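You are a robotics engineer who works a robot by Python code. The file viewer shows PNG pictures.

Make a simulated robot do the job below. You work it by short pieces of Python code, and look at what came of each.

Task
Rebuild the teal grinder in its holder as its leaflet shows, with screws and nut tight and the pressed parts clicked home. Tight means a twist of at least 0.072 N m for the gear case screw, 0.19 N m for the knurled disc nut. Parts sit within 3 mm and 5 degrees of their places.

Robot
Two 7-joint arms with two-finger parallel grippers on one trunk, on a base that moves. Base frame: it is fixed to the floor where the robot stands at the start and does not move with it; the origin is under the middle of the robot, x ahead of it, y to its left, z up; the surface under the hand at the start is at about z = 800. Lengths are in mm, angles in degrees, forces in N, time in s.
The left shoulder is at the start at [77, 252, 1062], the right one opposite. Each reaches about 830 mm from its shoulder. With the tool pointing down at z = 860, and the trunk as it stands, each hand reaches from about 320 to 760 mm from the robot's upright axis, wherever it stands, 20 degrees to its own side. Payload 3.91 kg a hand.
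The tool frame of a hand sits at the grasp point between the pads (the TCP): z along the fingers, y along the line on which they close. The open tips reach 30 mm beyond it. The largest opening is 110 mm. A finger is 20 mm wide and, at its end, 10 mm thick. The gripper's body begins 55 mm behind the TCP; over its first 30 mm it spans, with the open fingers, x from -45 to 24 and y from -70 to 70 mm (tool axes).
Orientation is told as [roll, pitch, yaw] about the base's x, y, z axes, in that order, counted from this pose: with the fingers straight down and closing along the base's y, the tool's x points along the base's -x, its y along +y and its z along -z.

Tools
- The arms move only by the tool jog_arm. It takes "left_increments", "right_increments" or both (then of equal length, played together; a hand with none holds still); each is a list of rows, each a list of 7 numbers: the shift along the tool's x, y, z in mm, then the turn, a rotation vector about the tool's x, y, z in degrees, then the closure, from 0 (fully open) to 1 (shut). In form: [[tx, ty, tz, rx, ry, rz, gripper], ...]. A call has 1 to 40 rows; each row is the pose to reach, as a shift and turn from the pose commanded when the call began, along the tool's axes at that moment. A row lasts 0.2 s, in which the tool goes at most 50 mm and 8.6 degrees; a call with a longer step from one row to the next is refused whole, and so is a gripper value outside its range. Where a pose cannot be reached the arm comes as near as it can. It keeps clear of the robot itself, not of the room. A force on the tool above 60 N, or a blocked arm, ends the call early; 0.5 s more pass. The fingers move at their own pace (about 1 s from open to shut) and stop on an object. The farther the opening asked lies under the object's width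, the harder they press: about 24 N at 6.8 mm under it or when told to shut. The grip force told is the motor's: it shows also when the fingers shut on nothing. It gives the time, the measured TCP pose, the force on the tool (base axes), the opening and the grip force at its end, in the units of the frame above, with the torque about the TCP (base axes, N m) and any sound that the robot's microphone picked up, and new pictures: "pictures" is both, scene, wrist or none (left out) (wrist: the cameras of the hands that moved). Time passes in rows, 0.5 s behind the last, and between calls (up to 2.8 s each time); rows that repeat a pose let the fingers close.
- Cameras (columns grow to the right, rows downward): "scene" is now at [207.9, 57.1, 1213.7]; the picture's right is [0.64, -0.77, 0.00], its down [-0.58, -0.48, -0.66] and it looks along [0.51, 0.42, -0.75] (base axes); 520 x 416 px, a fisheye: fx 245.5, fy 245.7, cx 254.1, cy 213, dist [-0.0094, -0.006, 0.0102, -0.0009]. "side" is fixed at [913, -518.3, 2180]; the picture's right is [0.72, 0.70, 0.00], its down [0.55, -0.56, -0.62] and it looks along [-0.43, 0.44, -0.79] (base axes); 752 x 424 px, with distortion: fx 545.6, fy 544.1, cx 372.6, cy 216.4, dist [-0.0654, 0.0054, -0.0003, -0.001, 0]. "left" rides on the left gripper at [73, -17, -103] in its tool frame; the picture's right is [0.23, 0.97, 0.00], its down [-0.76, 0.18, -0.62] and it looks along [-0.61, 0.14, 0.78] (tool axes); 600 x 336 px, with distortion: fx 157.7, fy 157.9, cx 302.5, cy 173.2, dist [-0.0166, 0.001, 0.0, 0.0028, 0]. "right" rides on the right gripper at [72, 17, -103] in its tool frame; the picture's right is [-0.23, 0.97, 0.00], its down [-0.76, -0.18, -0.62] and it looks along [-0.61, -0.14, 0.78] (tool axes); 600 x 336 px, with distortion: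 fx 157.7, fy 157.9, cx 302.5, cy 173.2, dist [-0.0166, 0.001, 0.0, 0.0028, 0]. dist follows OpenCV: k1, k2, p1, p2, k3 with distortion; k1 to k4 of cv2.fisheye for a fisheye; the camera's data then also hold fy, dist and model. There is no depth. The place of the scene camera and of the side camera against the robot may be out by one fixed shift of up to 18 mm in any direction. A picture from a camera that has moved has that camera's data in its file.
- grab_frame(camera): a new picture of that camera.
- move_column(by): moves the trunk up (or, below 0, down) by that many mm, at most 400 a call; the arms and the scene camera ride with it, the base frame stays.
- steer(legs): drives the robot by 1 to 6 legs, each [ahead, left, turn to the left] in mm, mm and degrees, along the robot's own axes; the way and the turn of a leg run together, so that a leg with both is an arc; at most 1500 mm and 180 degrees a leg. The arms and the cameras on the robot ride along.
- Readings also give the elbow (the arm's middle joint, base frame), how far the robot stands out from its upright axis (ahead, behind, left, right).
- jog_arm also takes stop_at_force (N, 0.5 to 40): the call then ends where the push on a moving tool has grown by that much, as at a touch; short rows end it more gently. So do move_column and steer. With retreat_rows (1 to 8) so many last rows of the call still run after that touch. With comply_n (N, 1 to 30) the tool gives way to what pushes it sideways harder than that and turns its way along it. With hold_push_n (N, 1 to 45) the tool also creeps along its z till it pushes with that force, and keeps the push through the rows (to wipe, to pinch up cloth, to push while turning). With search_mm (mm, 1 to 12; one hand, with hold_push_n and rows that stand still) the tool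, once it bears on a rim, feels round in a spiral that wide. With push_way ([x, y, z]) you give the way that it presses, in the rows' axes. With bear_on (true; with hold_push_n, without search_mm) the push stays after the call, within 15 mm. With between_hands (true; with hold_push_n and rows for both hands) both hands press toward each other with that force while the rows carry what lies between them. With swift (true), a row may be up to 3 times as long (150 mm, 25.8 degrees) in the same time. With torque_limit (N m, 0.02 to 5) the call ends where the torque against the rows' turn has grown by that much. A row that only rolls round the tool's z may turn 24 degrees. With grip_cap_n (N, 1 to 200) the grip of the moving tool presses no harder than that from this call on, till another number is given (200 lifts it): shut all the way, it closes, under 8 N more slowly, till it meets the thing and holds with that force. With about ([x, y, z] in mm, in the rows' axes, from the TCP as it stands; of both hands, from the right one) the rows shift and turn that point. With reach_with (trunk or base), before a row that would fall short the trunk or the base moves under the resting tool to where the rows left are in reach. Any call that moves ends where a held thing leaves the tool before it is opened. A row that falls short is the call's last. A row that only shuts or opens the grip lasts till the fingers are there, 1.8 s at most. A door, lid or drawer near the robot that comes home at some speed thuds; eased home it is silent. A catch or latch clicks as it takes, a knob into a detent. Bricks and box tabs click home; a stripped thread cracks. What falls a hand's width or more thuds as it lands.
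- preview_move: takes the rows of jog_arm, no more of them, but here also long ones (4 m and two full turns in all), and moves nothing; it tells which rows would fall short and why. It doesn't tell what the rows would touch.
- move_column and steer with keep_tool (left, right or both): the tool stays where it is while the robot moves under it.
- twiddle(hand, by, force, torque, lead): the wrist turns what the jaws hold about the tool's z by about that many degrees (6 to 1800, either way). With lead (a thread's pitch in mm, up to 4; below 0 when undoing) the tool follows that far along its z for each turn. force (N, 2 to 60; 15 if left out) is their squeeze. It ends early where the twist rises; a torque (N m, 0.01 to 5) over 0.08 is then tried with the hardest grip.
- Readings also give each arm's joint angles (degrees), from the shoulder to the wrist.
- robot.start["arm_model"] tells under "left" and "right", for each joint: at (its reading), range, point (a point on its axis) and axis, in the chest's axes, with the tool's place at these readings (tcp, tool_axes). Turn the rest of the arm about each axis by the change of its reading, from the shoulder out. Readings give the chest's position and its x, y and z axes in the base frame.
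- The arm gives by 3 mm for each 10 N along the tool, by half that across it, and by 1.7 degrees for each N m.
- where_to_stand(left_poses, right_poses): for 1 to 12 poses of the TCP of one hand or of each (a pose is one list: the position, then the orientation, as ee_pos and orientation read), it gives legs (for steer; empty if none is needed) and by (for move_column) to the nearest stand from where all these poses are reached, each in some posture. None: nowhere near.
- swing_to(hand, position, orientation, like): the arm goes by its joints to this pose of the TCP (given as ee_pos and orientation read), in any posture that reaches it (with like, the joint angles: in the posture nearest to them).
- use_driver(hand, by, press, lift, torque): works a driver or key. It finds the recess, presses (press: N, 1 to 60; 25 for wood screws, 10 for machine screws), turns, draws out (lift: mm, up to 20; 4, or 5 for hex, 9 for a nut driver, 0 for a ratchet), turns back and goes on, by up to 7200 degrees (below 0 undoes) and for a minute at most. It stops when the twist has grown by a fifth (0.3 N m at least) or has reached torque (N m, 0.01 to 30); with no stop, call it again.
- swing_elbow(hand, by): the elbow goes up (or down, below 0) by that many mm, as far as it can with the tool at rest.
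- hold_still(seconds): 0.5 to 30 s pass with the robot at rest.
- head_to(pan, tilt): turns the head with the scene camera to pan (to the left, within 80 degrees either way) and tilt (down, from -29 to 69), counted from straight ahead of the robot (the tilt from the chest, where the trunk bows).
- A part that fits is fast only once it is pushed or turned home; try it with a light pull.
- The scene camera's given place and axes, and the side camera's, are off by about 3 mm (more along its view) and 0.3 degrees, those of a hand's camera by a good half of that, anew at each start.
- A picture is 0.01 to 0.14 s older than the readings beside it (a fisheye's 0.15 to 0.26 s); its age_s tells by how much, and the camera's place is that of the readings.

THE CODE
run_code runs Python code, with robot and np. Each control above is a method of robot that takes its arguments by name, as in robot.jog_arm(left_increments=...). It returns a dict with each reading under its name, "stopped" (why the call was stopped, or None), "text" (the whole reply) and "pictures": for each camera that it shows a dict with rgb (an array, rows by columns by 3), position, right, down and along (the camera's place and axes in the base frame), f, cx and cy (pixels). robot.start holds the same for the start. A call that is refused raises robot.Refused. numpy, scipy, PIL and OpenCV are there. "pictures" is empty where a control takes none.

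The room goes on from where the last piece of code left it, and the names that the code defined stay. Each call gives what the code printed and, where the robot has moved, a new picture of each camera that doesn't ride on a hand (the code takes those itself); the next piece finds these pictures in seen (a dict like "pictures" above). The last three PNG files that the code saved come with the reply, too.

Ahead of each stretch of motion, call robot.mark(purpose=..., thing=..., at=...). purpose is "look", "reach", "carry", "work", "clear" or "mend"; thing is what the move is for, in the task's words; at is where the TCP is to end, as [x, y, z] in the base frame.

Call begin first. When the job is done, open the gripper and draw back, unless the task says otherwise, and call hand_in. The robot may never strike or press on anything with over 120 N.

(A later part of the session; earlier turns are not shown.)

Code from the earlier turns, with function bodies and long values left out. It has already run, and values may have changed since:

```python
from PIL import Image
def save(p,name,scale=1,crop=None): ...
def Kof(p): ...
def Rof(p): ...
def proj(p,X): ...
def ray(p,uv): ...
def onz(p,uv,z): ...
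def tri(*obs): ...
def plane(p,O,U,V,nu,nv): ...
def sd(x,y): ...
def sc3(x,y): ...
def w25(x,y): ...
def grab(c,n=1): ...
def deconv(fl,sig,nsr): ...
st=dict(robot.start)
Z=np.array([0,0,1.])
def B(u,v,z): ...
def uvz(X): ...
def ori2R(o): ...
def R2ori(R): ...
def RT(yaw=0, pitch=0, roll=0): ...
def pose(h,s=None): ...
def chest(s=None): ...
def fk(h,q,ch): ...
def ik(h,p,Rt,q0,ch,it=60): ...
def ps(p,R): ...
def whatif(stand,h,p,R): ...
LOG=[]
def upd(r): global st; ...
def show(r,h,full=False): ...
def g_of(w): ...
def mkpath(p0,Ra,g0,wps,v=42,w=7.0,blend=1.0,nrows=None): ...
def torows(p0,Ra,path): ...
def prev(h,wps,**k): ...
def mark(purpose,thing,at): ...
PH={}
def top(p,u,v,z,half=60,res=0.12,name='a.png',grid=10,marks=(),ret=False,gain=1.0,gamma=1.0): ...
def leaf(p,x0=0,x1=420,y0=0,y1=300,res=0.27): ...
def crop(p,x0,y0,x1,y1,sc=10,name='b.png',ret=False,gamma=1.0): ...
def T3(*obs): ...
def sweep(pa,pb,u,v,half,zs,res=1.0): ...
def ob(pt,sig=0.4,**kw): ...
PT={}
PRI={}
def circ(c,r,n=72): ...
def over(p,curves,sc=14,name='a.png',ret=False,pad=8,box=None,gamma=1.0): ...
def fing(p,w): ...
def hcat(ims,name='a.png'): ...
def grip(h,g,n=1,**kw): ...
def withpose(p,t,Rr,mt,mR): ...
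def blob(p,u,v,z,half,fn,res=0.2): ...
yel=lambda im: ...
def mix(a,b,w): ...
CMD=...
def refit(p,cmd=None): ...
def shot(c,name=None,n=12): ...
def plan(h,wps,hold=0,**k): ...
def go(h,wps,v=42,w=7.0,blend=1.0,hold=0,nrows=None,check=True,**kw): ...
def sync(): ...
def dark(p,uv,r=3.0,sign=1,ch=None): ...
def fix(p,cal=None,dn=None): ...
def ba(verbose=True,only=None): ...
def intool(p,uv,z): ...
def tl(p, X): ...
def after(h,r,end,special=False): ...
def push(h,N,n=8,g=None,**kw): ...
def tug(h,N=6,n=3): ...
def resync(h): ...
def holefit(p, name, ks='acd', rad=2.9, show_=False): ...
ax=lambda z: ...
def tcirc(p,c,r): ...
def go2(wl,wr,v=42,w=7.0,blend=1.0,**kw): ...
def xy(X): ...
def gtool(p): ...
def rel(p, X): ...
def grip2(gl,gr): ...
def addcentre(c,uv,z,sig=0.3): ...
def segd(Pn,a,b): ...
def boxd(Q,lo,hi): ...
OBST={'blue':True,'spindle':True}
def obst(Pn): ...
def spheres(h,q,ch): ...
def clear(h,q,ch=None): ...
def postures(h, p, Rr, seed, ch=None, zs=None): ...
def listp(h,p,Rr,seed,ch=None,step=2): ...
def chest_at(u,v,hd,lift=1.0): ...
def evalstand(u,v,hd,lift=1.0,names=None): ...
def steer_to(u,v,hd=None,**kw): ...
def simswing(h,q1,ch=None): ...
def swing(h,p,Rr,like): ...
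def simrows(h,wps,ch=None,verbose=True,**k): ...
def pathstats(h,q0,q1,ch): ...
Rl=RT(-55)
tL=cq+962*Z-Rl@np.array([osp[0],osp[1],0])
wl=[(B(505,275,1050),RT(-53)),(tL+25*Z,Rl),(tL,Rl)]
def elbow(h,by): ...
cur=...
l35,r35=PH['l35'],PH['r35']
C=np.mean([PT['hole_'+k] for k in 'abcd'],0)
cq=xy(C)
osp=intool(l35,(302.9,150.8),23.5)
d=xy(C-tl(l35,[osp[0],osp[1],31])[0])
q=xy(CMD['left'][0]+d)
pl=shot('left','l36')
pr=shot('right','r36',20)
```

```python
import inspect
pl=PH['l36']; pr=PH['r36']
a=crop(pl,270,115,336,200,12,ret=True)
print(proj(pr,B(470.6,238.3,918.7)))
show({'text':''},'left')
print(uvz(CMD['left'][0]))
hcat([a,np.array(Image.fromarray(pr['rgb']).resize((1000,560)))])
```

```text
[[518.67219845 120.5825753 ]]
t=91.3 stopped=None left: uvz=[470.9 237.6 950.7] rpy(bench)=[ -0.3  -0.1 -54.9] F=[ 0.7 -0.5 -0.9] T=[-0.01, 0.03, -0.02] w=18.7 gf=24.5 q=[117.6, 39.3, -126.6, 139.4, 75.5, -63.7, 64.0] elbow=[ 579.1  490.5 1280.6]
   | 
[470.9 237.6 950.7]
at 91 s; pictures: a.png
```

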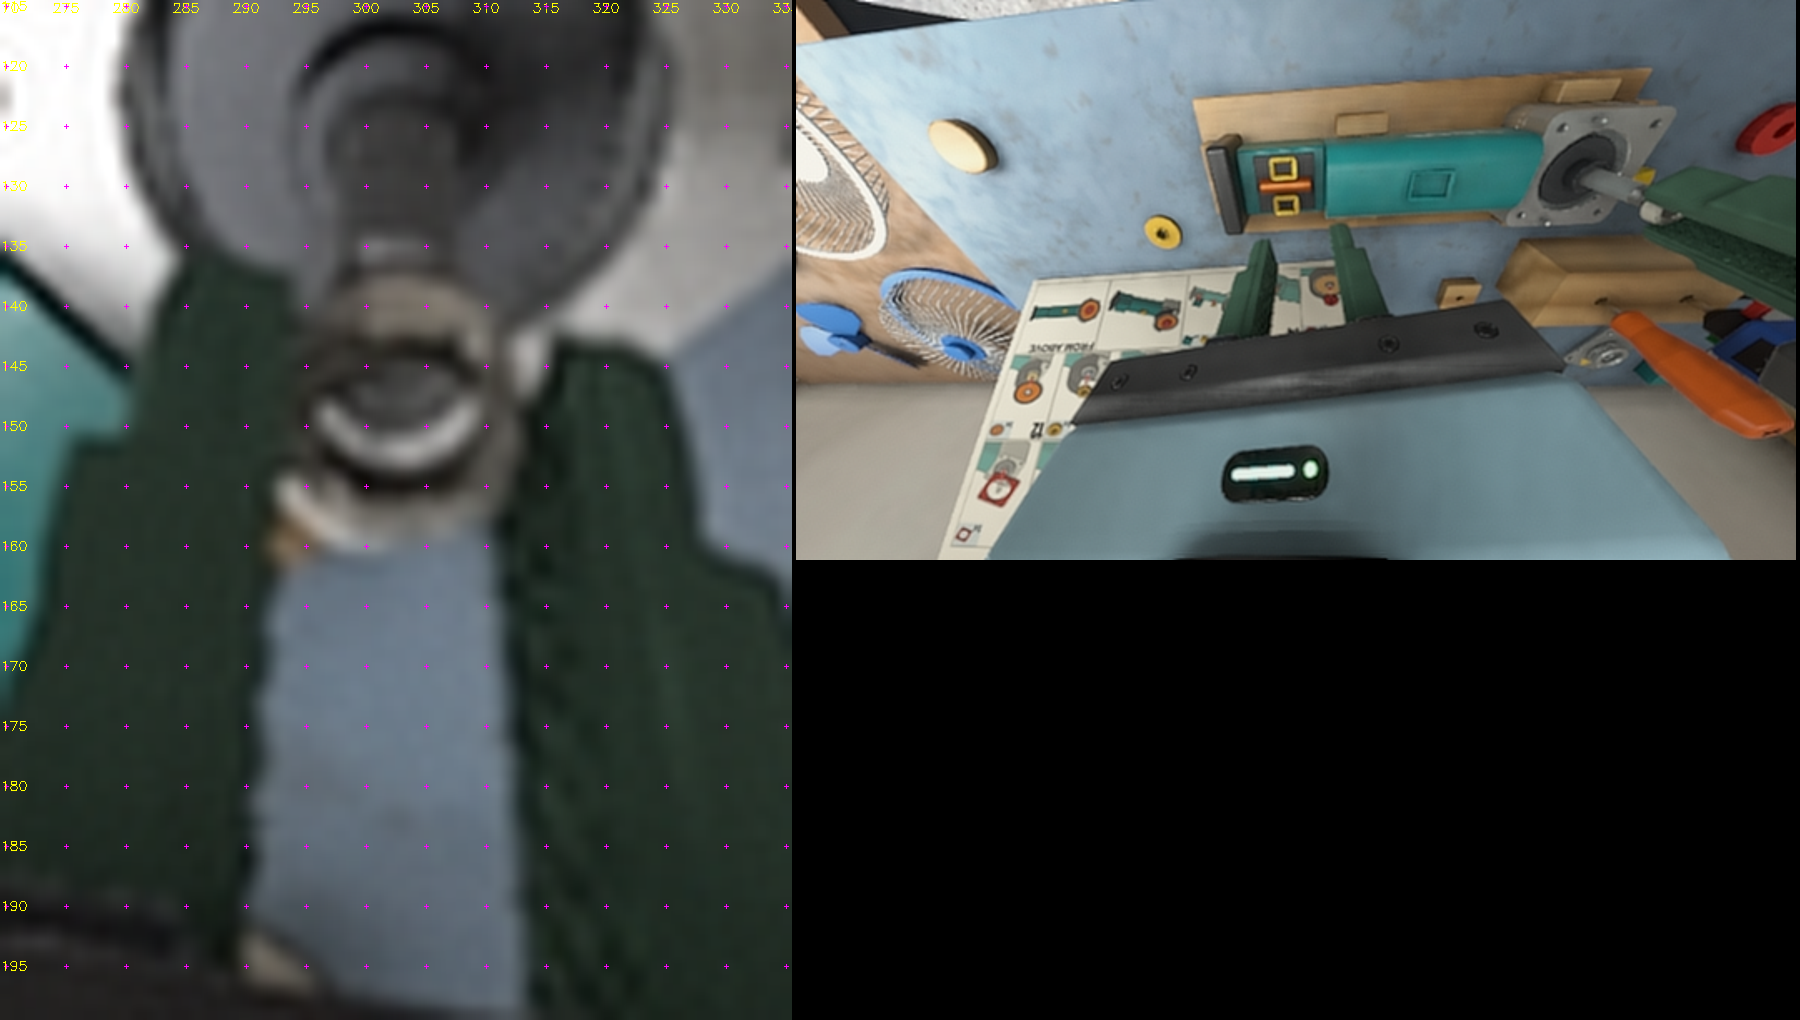

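```python
mark('carry','spacer',B(470.6,238.3,902))
r=push('left',8,n=6,search_mm=2.5)
print(r['text'])
p=shot('left','l37'); q=shot('right','r37')
hcat([crop(p,260,105,346,200,10,ret=True),crop(q,440,60,560,160,9,ret=True)])
```

```text
t=112.1 stopped=None left: uvz=[469.1 238.4 902.4] rpy(bench)=[  0.1  -0.4 -56.2] F=[ 1.2 -1.8  6.4] T=[-0.09, -0.11, -0.01] w=18.7 gf=23.9 q=[107.8, 38.8, -127.1, 136.1, 65.3, -64.3, 64.8] elbow=[ 583.4  486.2 1233.3]
   | left joints allow a turn about the tool's z of: [250.0, -120.0]
   | the left tool went since the first touch: [-2.6, 0.2, -1.3]
   | heard: pop
time: 112.1
left_ee_pos: [365.9, 378.1, 902.4]
left_orientation: [0.1, -0.4, -37.2]
left_contact_force: [1.7, -1.3, 6.4]
left_mean force: [-0.14, 0.08, 6.42]
left_torque: [-0.09, -0.11, -0.01]
left_gripper_width: 18.7
left_gripper_force: 23.9
left_joint angles: [107.8, 38.8, -127.1, 136.1, 65.3, -64.3, 64.8]
left_elbow: [393.3, 649.6, 1233.3]
right_ee_pos: [444.5, 184.5, 964.8]
right_orientation: [-0.2, 0.2, 28.7]
right_contact_force: [0.4, 0.0, 0.7]
right_mean force: [-0.02, -0.04, 0.0]
right_torque: [-0.02, 0.01, -0.02]
right_gripper_width: 32.0
right_gripper_force: 0.0
right_joint angles: [96.7, 18.6, -96.8, 112.5, -99.6, 84.6, -114.0]
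right_elbow: [438.7, -123.9, 1187.6]
left joints allow a turn about the tool's z of: [250.0, -120.0]
the left tool went since the first touch: [-2.6, 0.2, -1.3]
trunk travel left (down, up): [-487.0, 27.0]
robot x, y, heading: [85.9, 208.9, -0.3]
stands out: [423.0, 280.0, 519.0, 388.0]
chest position: [98.3, 208.4, 1239.0]
chest axes: [[0.9714, -0.0001, -0.2375], [0.0001, 1.0, 0.0], [0.2375, -0.0001, 0.9714]]
head pan, tilt: [39.5, 49.0]
heard: pop
at 112 s; pictures: scene, side, a.png
```

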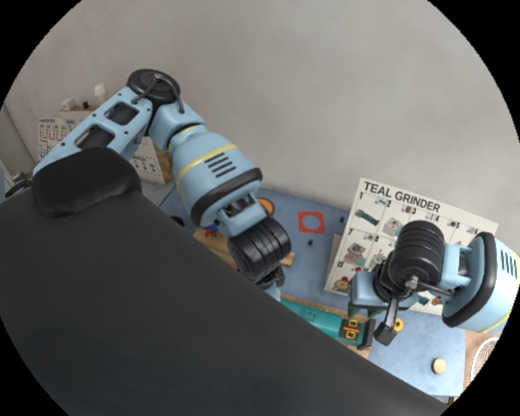

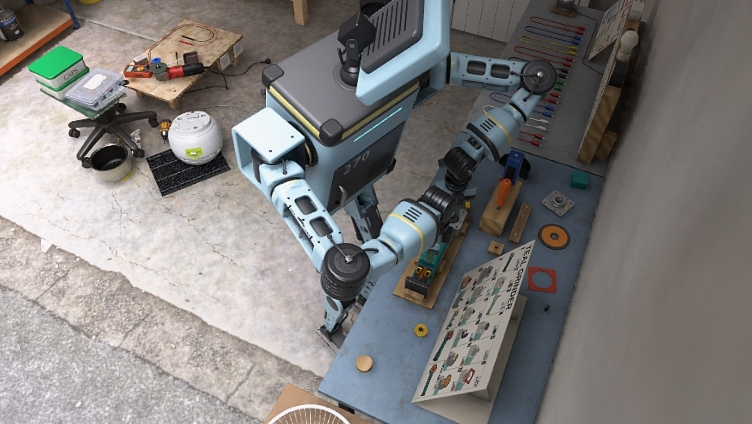

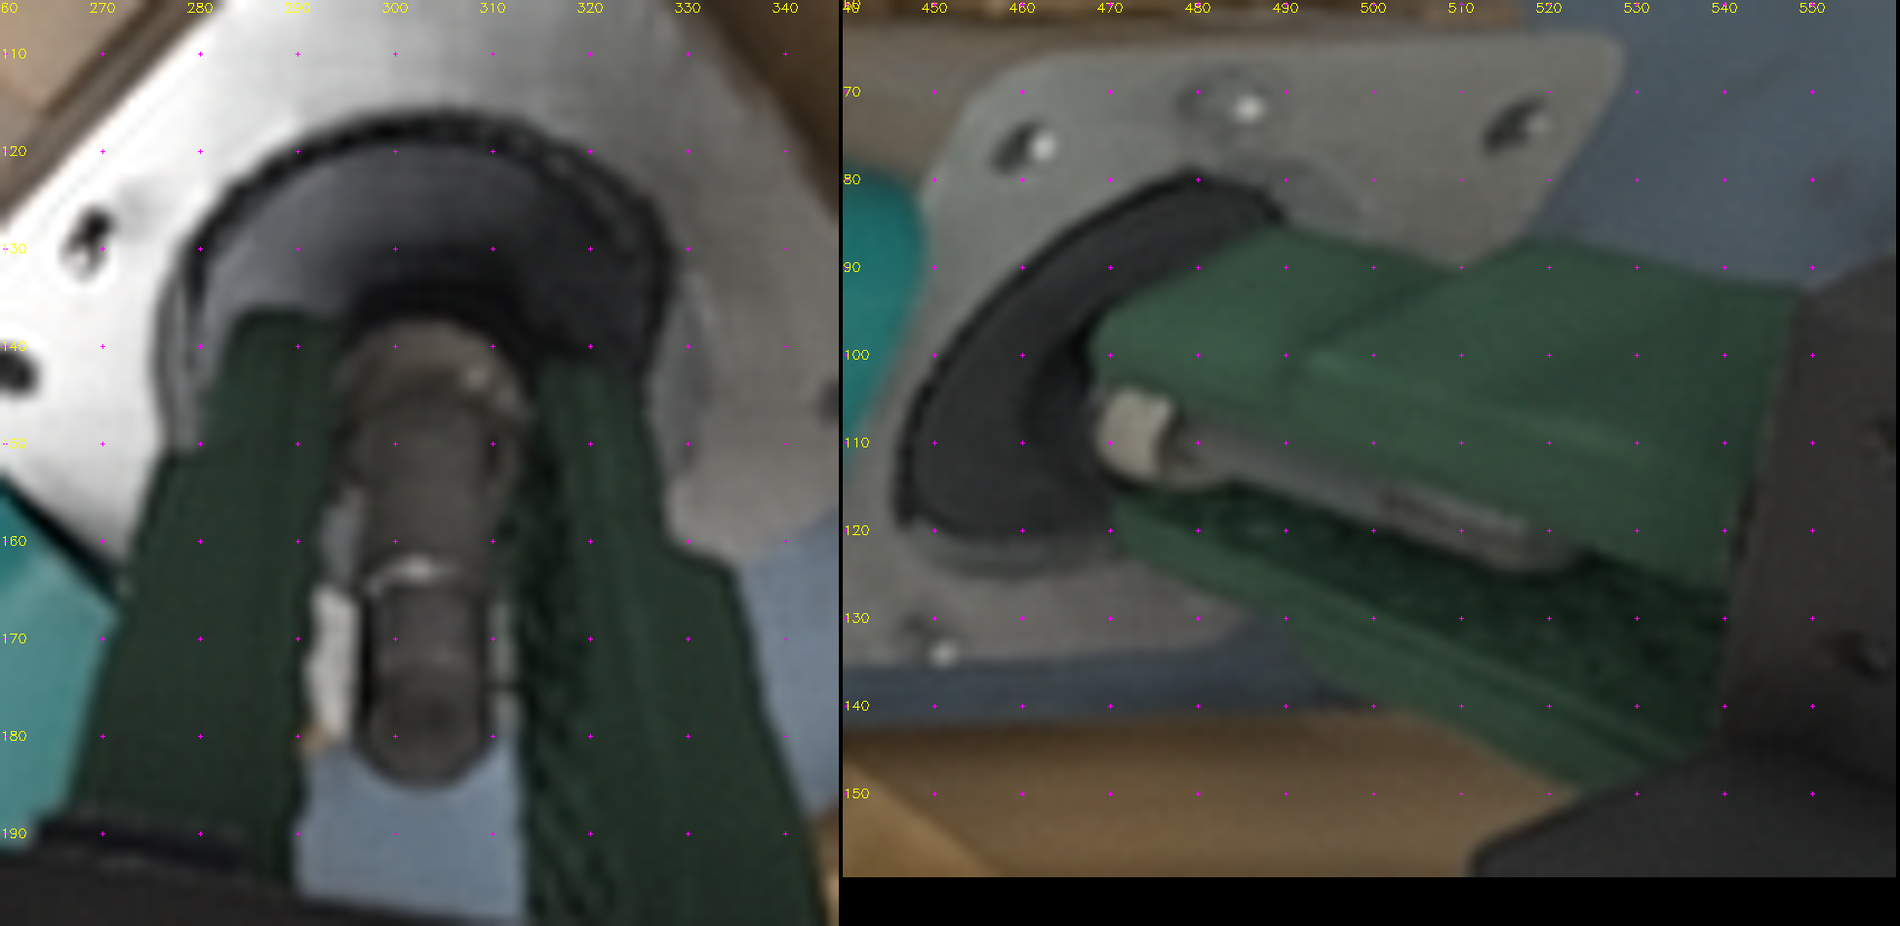

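```python
p=PH['l37'];q=PH['r37']
def axis_curves(c,zs,rs): return [circ(B(c[0],c[1],z),r) for z,r in zip(zs,rs)]
cv=axis_curves(cq,[918.7,904.5,878.5,870.5,859],[5,6,9.5,10,26])
hcat([over(p,cv,9,box=(265,105,345,200),ret=True),over(q,cv,9,box=(435,60,555,160),ret=True,gamma=0.7)])
for l in LOG[-6:]: print(l['time'], l.get('left_contact_force'), [x for x in l['text'].split('\n') if 'heard' in x])
print([ (l['time'],[x for x in l['text'].split('\n') if 'heard' in x]) for l in LOG if 'heard' in l['text']])
```

```text
81.3 [0.2, 0.0, -0.4] []
85.3 [0.6, 0.7, 0.6] []
87.9 [0.6, 1.0, 0.7] []
89.8 [-0.5, -0.6, 1.2] []
91.3 [0.8, -0.3, -0.9] []
112.1 [1.7, -1.3, 6.4] ['heard: pop']
[(51.5, ['heard: snap']), (112.1, ['heard: pop'])]
at 112 s; pictures: a.png
```

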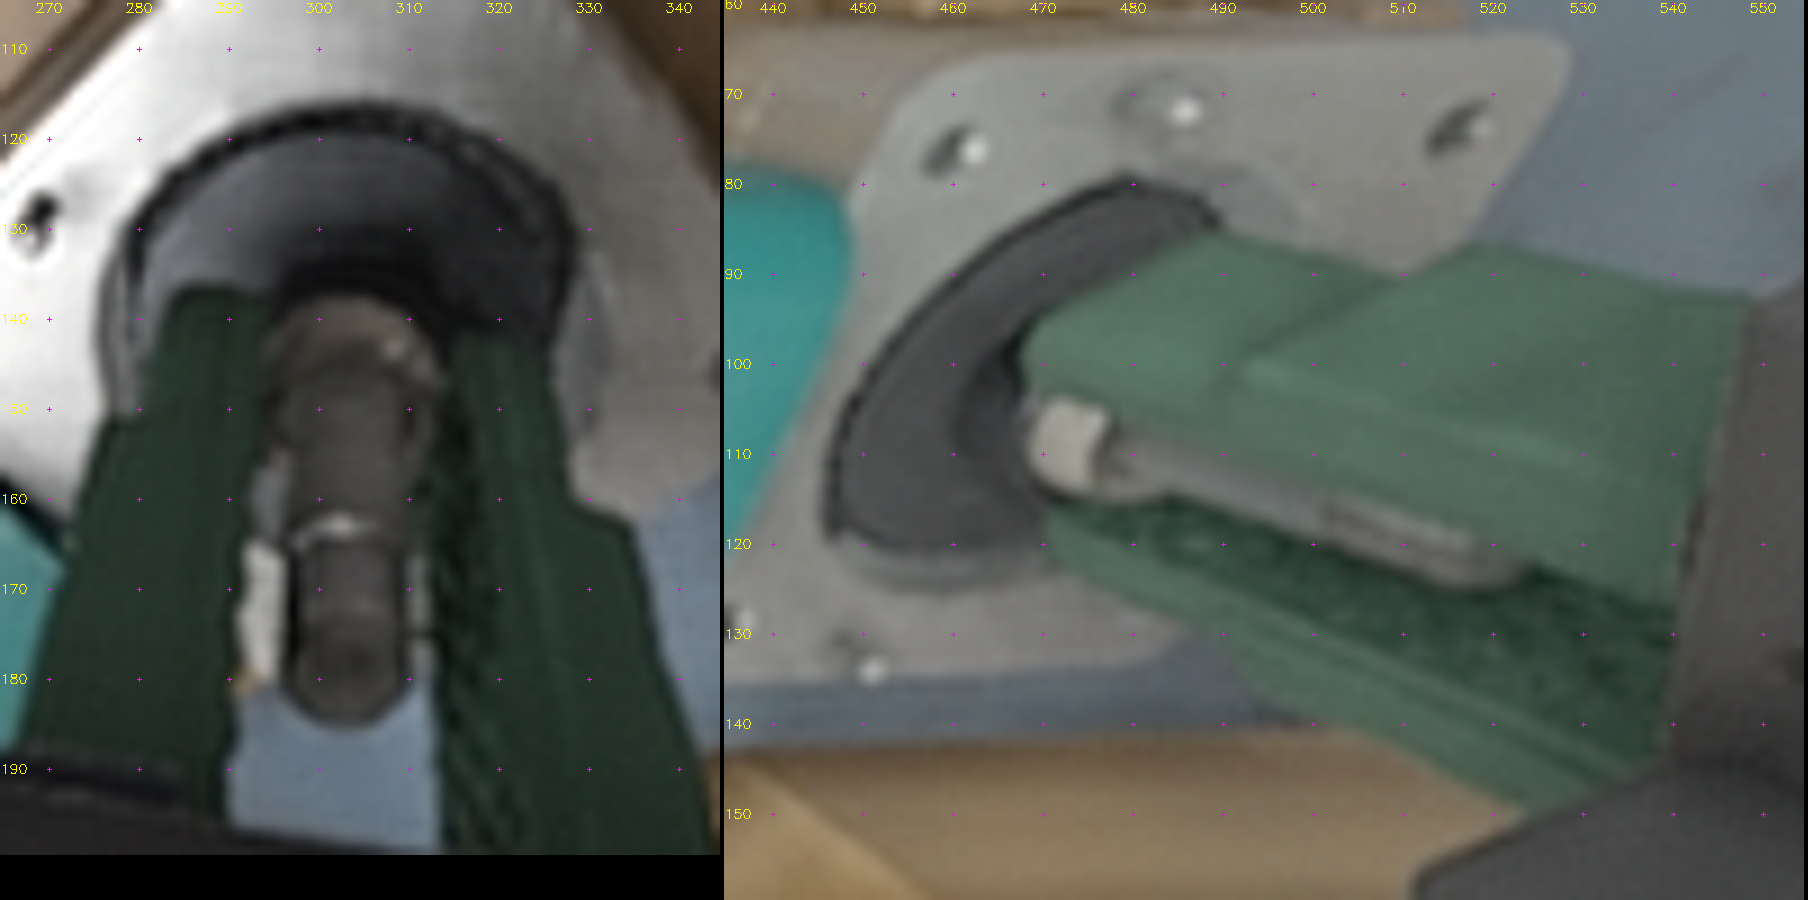

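```python
print(cq, C, uvz(C))
print(proj(p,cv[0])[:3])
```

```text
[367.33245604 378.54466127   0.        ] [367.33245604 378.54466127 861.99029811] [470.6 238.3 862. ]
[[  7696.68528033 -24887.88297448]
 [  8504.74362576 -27462.52003227]
 [  9478.01921615 -30589.68528003]]
at 112 s; pictures: none, as the robot has not moved
```

```python
cu=(470.6,238.3)
cv=axis_curves(cu,[918.7,904.5,878.5,870.5,859],[5,6,9.5,10,26])
hl=[circ(PT['hole_'+k],2.9) for k in 'abcd']
hcat([over(p,cv+hl,9,box=(260,105,350,200),ret=True),over(q,cv+hl,9,box=(435,60,555,160),ret=True,gamma=0.7)])
q0=PH['r36']
hcat([crop(q0,440,60,550,145,9,ret=True,gamma=.7),crop(q,440,60,550,145,9,ret=True,gamma=.7)],'b.png')
```

```text
at 112 s; pictures: a.png, b.png
```

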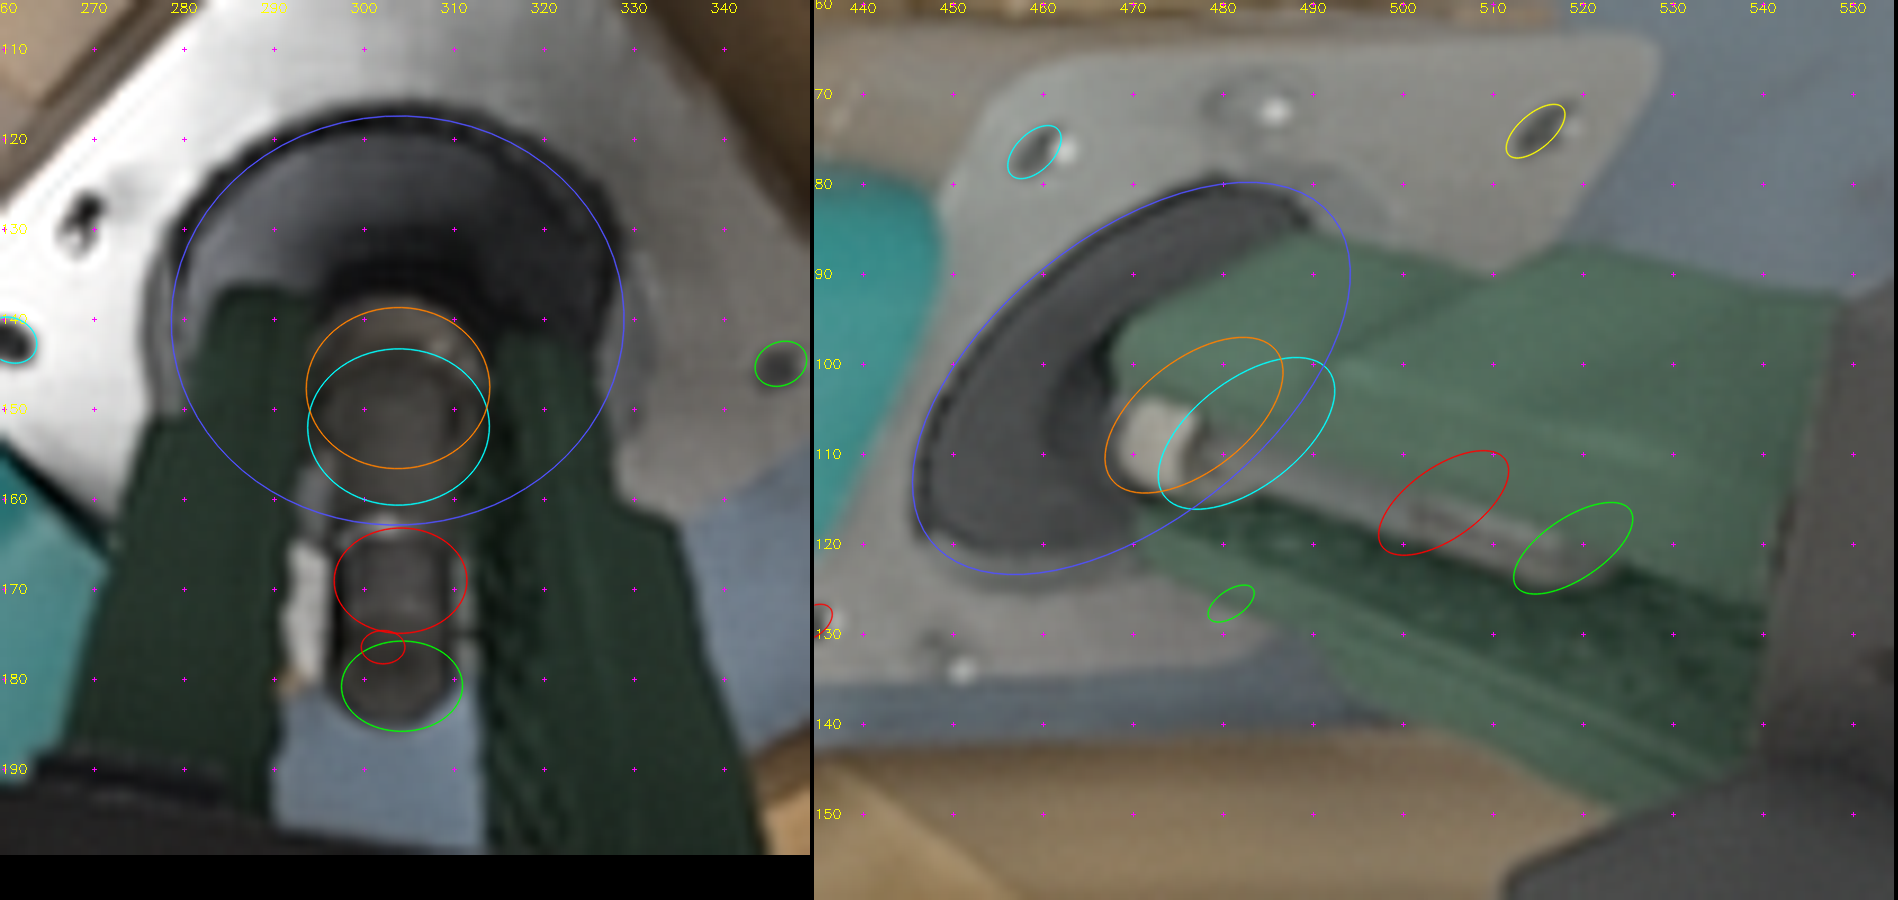

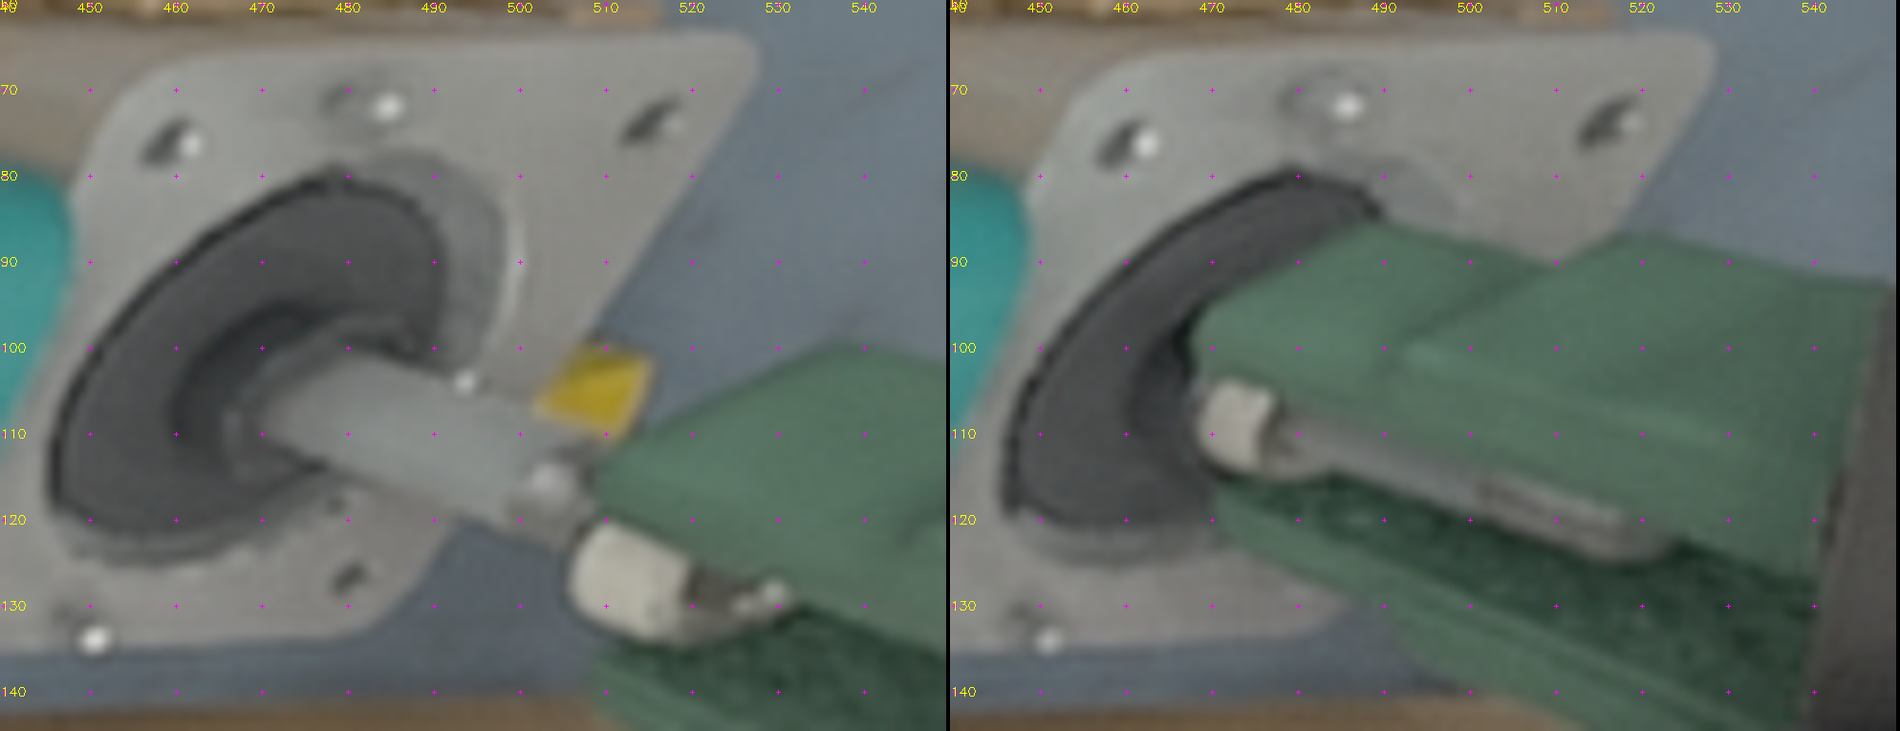

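```python
print(uvz(CMD['left'][0]))
mark('mend','spindle',B(470.3,238.2,914))
p0=CMD['left'][0]
r=go('left',[(B(469.6,238.4,902.5),RT(-55.6),g_of(27)),(B(469.6,238.4,902.6),RT(-55.6),g_of(27)),(B(470.3,238.2,914),RT(-55),g_of(25))],v=12,blend=0)
p=shot('left','l38'); q=shot('right','r38')
cv=axis_curves(cu,[918.7,904.5,878.5,870.5,859],[5,6,9.5,10,26])
hcat([over(p,cv+hl,9,box=(255,105,355,200),ret=True),over(q,cv+hl,9,box=(440,60,550,160),ret=True,gamma=0.7)])
```

```text
[468.8 238.7 899.7]
t=114.0 stopped=None left: uvz=[469.8 238.4 914.1] rpy(bench)=[ -0.1   0.2 -54.1] F=[ 0.5  0.9 -0.7] T=[0.01, 0.02, 0.01] w=24.6 gf=0.0 q=[109.2, 39.4, -125.7, 136.9, 68.3, -65.4, 65.8] elbow=[ 581.4  488.  1242.8]
   | left joints allow a turn about the tool's z of: [250.0, -110.0]
    err [-0.5  0.2  0.1] [0.03 0.22 0.9 ] 4 rows
at 114 s; pictures: scene, side, a.png
```

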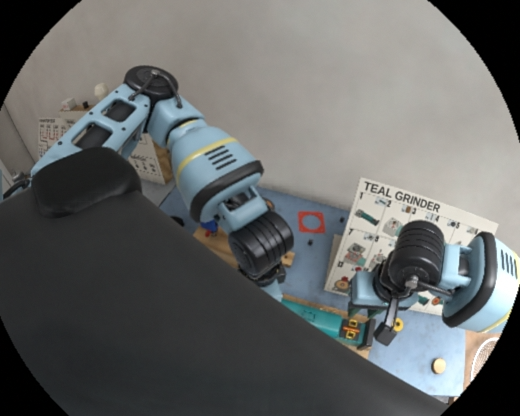

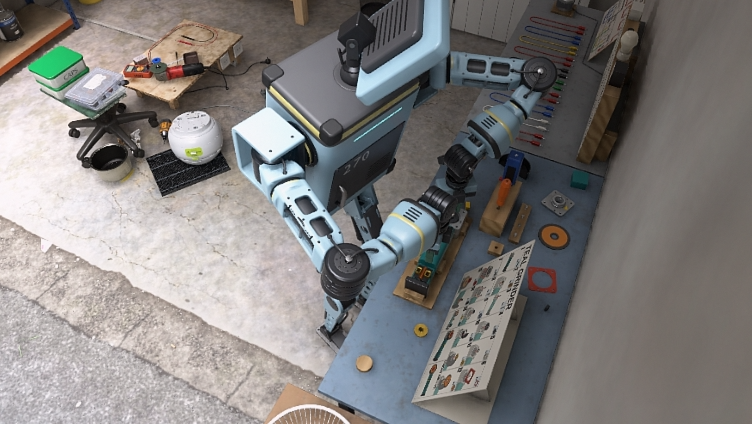

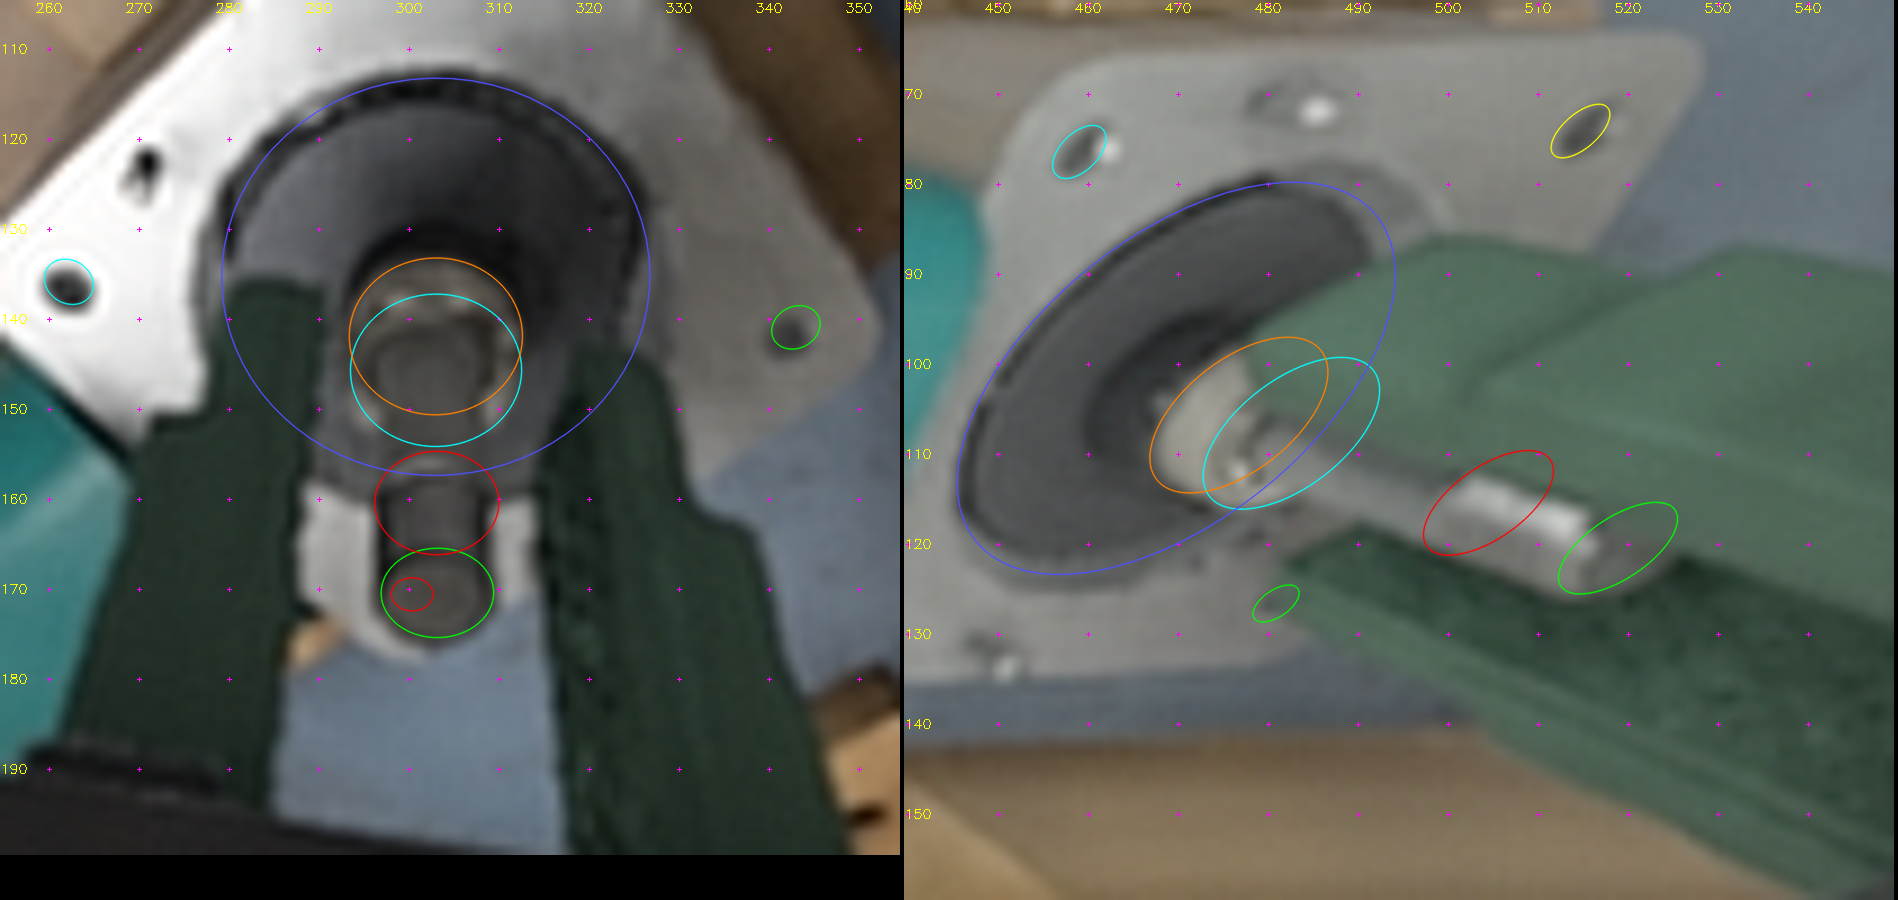

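```python
grip('left',1.0)
z0=pose('left')[0][2]
r=tug('left',6)
print(z0, pose('left')[0][2], r.get('left_mean force'))
q=shot('right','r39')
hcat([crop(PH['r38'],440,60,550,145,9,ret=True,gamma=.7),crop(q,440,60,550,145,9,ret=True,gamma=.7)],'b.png')
```

```text
t=114.6 stopped=None left: uvz=[470.3 238.6 914.5] rpy(bench)=[  0.    0.2 -54.1] F=[1.6 0.8 1.1] T=[0.03, -0.02, -0.02] w=11.1 gf=24.0 q=[109.3, 39.5, -125.7, 136.9, 68.4, -65.5, 65.7] elbow=[ 581.3  491.2 1244.2]
   | left joints allow a turn about the tool's z of: [250.0, -110.0]
   | heard: snap
t=115.3 stopped=None left: uvz=[470.4 238.6 914.5] rpy(bench)=[ -0.1   0.2 -54.1] F=[-0.1  0.1 -7.1] T=[-0.07, -0.05, 0.02] w=11.0 gf=23.2 q=[109.3, 39.6, -125.7, 137.0, 68.4, -65.5, 65.7] elbow=[ 581.3  491.2 1244.2]
   | left joints allow a turn about the tool's z of: [240.0, -110.0]
914.5 914.5 None
at 115 s; pictures: scene, side, b.png
```

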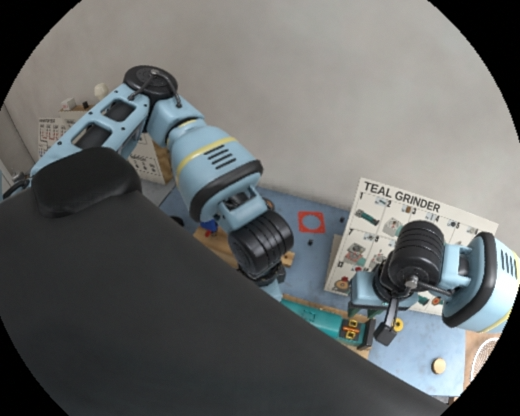

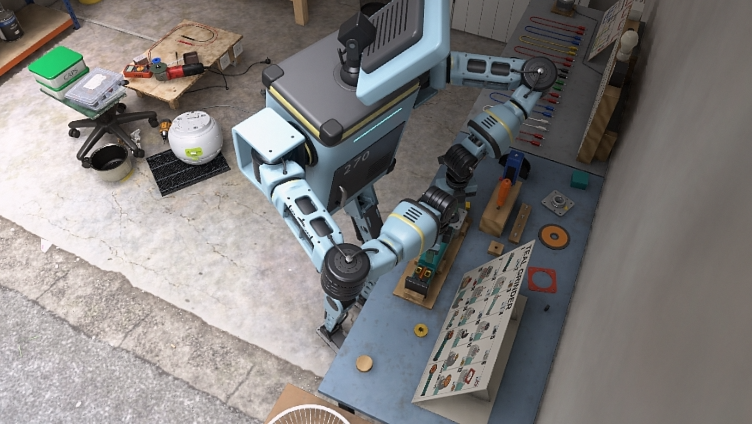

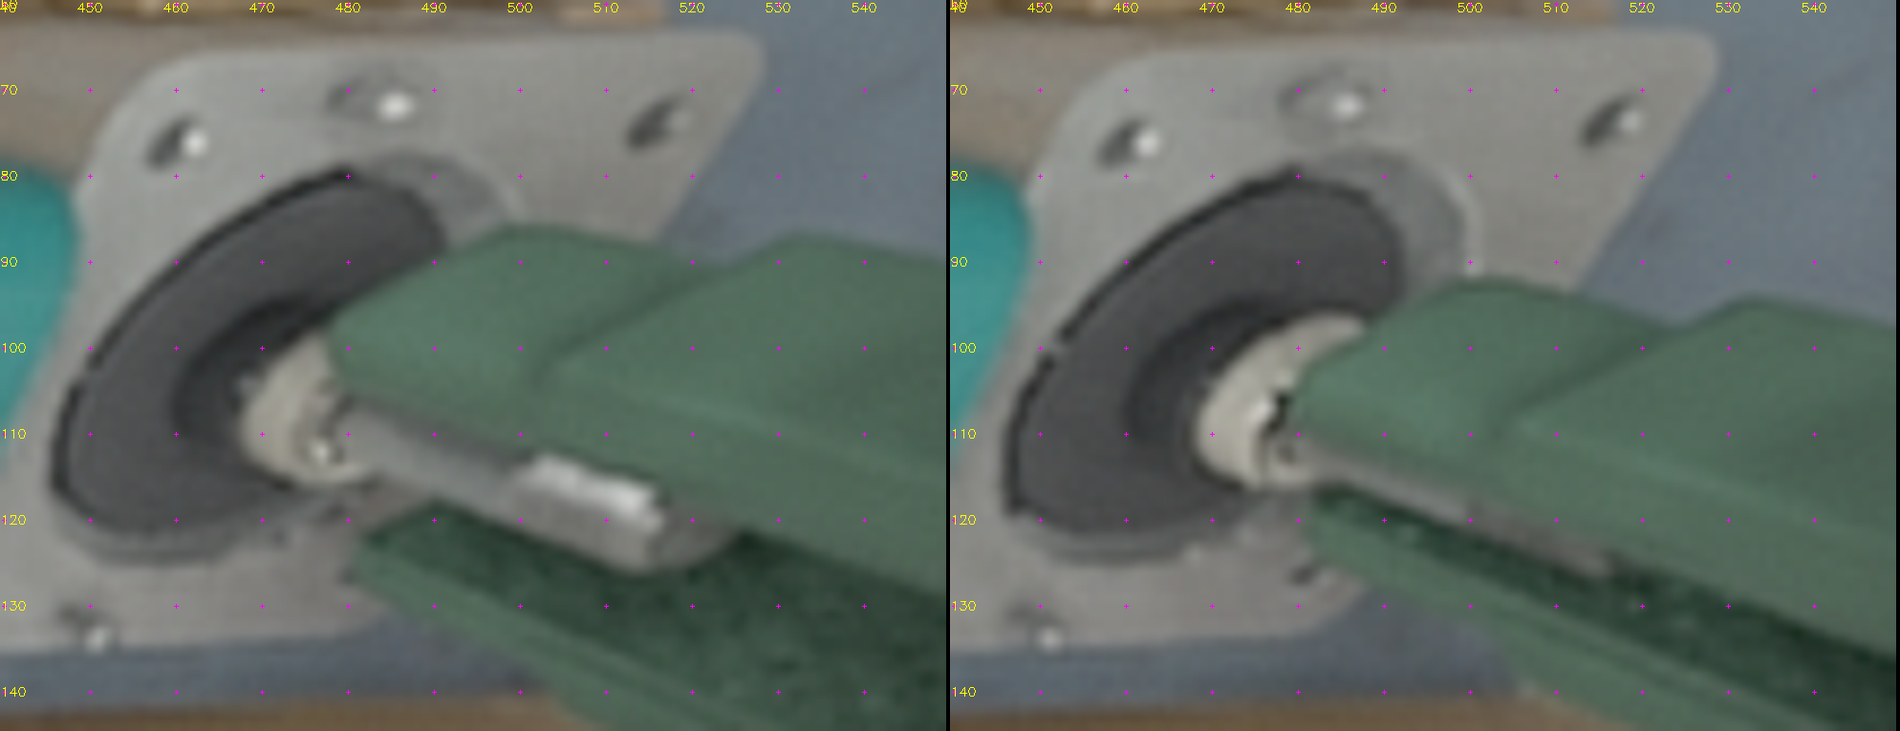

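```python
print(OBST)
for k,p in PH.items():
    if k[0] in 'rl' and 'tool' in p: print(k, uvz(p['tool'][0]).round(0), (R2ori(p['tool'][1])-[0,0,19]).round(0), end=' | ')
print({k:uvz(v).tolist() for k,v in PT.items()})
```

```text
{'blue': True, 'spindle': True}
left0 [ 436.  291. 1105.] [ -0.  -0. -19.] | right0 [ 485. -112. 1070.] [ -0.  -0. -19.] | r1 [ 527. -192.  904.] [ -0. -12. -10.] | r2 [ 536. -198.  840.] [ 0. -0. -0.] | r3 [ 509. -261.  838.] [ 0. -0. -0.] | r4 [ 510. -261.  839.] [-0.  0.  0.] | r5 [334. -90. 960.] [-0. -0. 50.] | r6 [478. 188. 961.] [-0. -0. 50.] | l6 [ 580.  570. 1103.] [ -0.  -0. -19.] | r7 [471. 240. 906.] [-0.  0. 55.] | r8 [472. 239. 871.] [ 0. -0. 55.] | r9 [472. 241. 868.] [ 0. -0. 55.] | r10 [472. 240. 868.] [ 0.  0. 55.] | r11 [472. 239. 873.] [ 0. -0. 55.] | r12 [472. 240. 868.] [-0.  0. 55.] | r13 [472. 239. 884.] [-0.  0. 55.] | r14 [471. 239. 879.] [-0.  0. 55.] | r15 [470. 239. 878.] [-0. -0. 55.] | r16 [471. 238. 871.] [-0.  0. 55.] | r17 [471. 238. 875.] [-0.  0. 55.] | r18 [471. 238. 893.] [ 0. -0. 55.] | l18 [ 579.  567. 1104.] [ -0.  -0. -19.] | r19 [470. 238. 869.] [ 0. -0. 55.] | r20 [471. 238. 873.] [ 0. -0. 55.] | r21 [470. 238. 878.] [-0. -0. 55.] | r22 [632. 218. 900.] [ 0.  0. 15.] | r23 [630. 219. 873.] [ 0.  0. 15.] | r24 [471. 239. 936.] [ 0.  0. 40.] | l24 [ 579.  568. 1105.] [ -0.  -0. -19.] | r25 [472. 240. 901.] [ 0.  0. 40.] | l25 [ 579.  568. 1104.] [ -0.  -0. -19.] | r26 [472. 239. 901.] [ 0.  0. 40.] | r27 [ 407. -123.  865.] [ 0.  0. -5.] | l27 [728. 579. 870.] [  0.   0. -19.] | r28 [ 411. -122.  842.] [ 0.  0. -5.] | l28 [729. 582. 831.] [ -0.   0. -19.] | r29 [ 411. -122.  842.] [-0.  0. -5.] | l29 [729. 582. 831.] [ -0.   0. -19.] | r30 [471. 238. 972.] [ 0. -0. 35.] | l30 [ 545.  500. 1025.] [  0.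  -0. -10.] | r31 [472. 237. 893.] [ 0. -0. 35.] | l31 [ 544.  500. 1025.] [  0.  -0. -10.] | r32 [472. 238. 889.] [-0. -0. 35.] | l32 [ 542.  500. 1025.] [  0.  -0. -10.] | r33 [472. 238. 889.] [ 0. -1. 35.] | r34 [479.  30. 965.] [-0.  0. 10.] | l35 [470. 237. 962.] [ -0.  -0. -55.] | r35 [480.  30. 965.] [-0.  0. 10.] | l36 [471. 238. 950.] [ -0.  -0. -55.] | r36 [480.  30. 965.] [-0.  0. 10.] | l37 [469. 238. 902.] [  0.  -0. -56.] | r37 [480.  30. 965.] [-0.  0. 10.] | l38 [470. 239. 914.] [ -0.   0. -54.] | r38 [480.  30. 965.] [-0.  0. 10.] | r39 [480.  30. 965.] [-0.  0. 10.] | {'bearing': [402.7, 465.5, 811.5], 'blue_top': [594.3, 406.1, 1025.9], 'bush': [536.3, -197.6, 816.1], 'disc': [781.6, 346.8, 804.6], 'flange': [526.0, -127.1, 810.5], 'gasket': [788.7, 177.7, 801.8], 'gear': [410.0, -122.1, 819.9], 'hole_a': [440.0, 269.3, 861.9], 'hole_b': [501.5, 269.3, 862.1], 'hole_c': [501.4, 207.1, 862.0], 'hole_d': [439.4, 207.5, 862.0], 'leafBL': [572.6, 94.4, 807.0], 'leafBR': [579.6, -322.3, 807.5], 'leafTL': [722.6, 98.2, 1065.0], 'nut': [458.9, 441.6, 811.0], 'orange_top': [597.5, 324.9, 995.5], 'puck': [428.4, -280.4, 813.9], 'slider': [496.0, 344.8, 813.3], 'stain1': [539.2, -160.5, 800.1], 'stain2': [497.0, -149.8, 794.0], 'bush2': [508.0, -260.9, 816.2], 'seat': [470.5, 238.0, 836.7], 'bushh': [471.0, 238.8, 868.4], 'bush_in': [470.7, 238.3, 847.9], 'sp_col': [630.6, 217.9, 821.6], 'sp_top': [630.4, 218.1, 890.2], 'cap1': [782.2, 580.4, 823.6], 'cap2': [774.8, 629.4, 826.9], 'cap3': [824.8, 637.5, 826.7], 'cap4': [831.9, 585.3, 826.7], 'cv1': [743.5, 524.0, 807.8], 'cv2': [720.0, 465.6, 807.6], 'cv3': [777.2, 442.3, 808.0], 'cv4': [800.2, 499.4, 807.4], 'cvboss': [760.3, 483.1, 822.4], 'cvd1': [757.3, 446.1, 808.6], 'cvd2': [784.9, 511.1, 807.1], 'guard':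 [582.6, 558.9, 805.5], 'panel': [775.1, 711.0, 800.8], 'spacer': [728.1, 580.6, 808.3], 'sptop': [470.5, 238.4, 918.7]}
at 115 s; pictures: none, as the robot has not moved
```

```python
save(leaf(PH['r1'],res=0.25),'a.png') if False else None
Image.fromarray(leaf(PH['r1'],res=0.25)).save('a.png')
Image.fromarray(leaf(PH['scene0'],res=0.25)).save('b.png')
Image.fromarray(leaf(PH['r34'],res=0.25)).save('c.png')
```

```text
at 115 s; pictures: a.png, b.png, c.png
```

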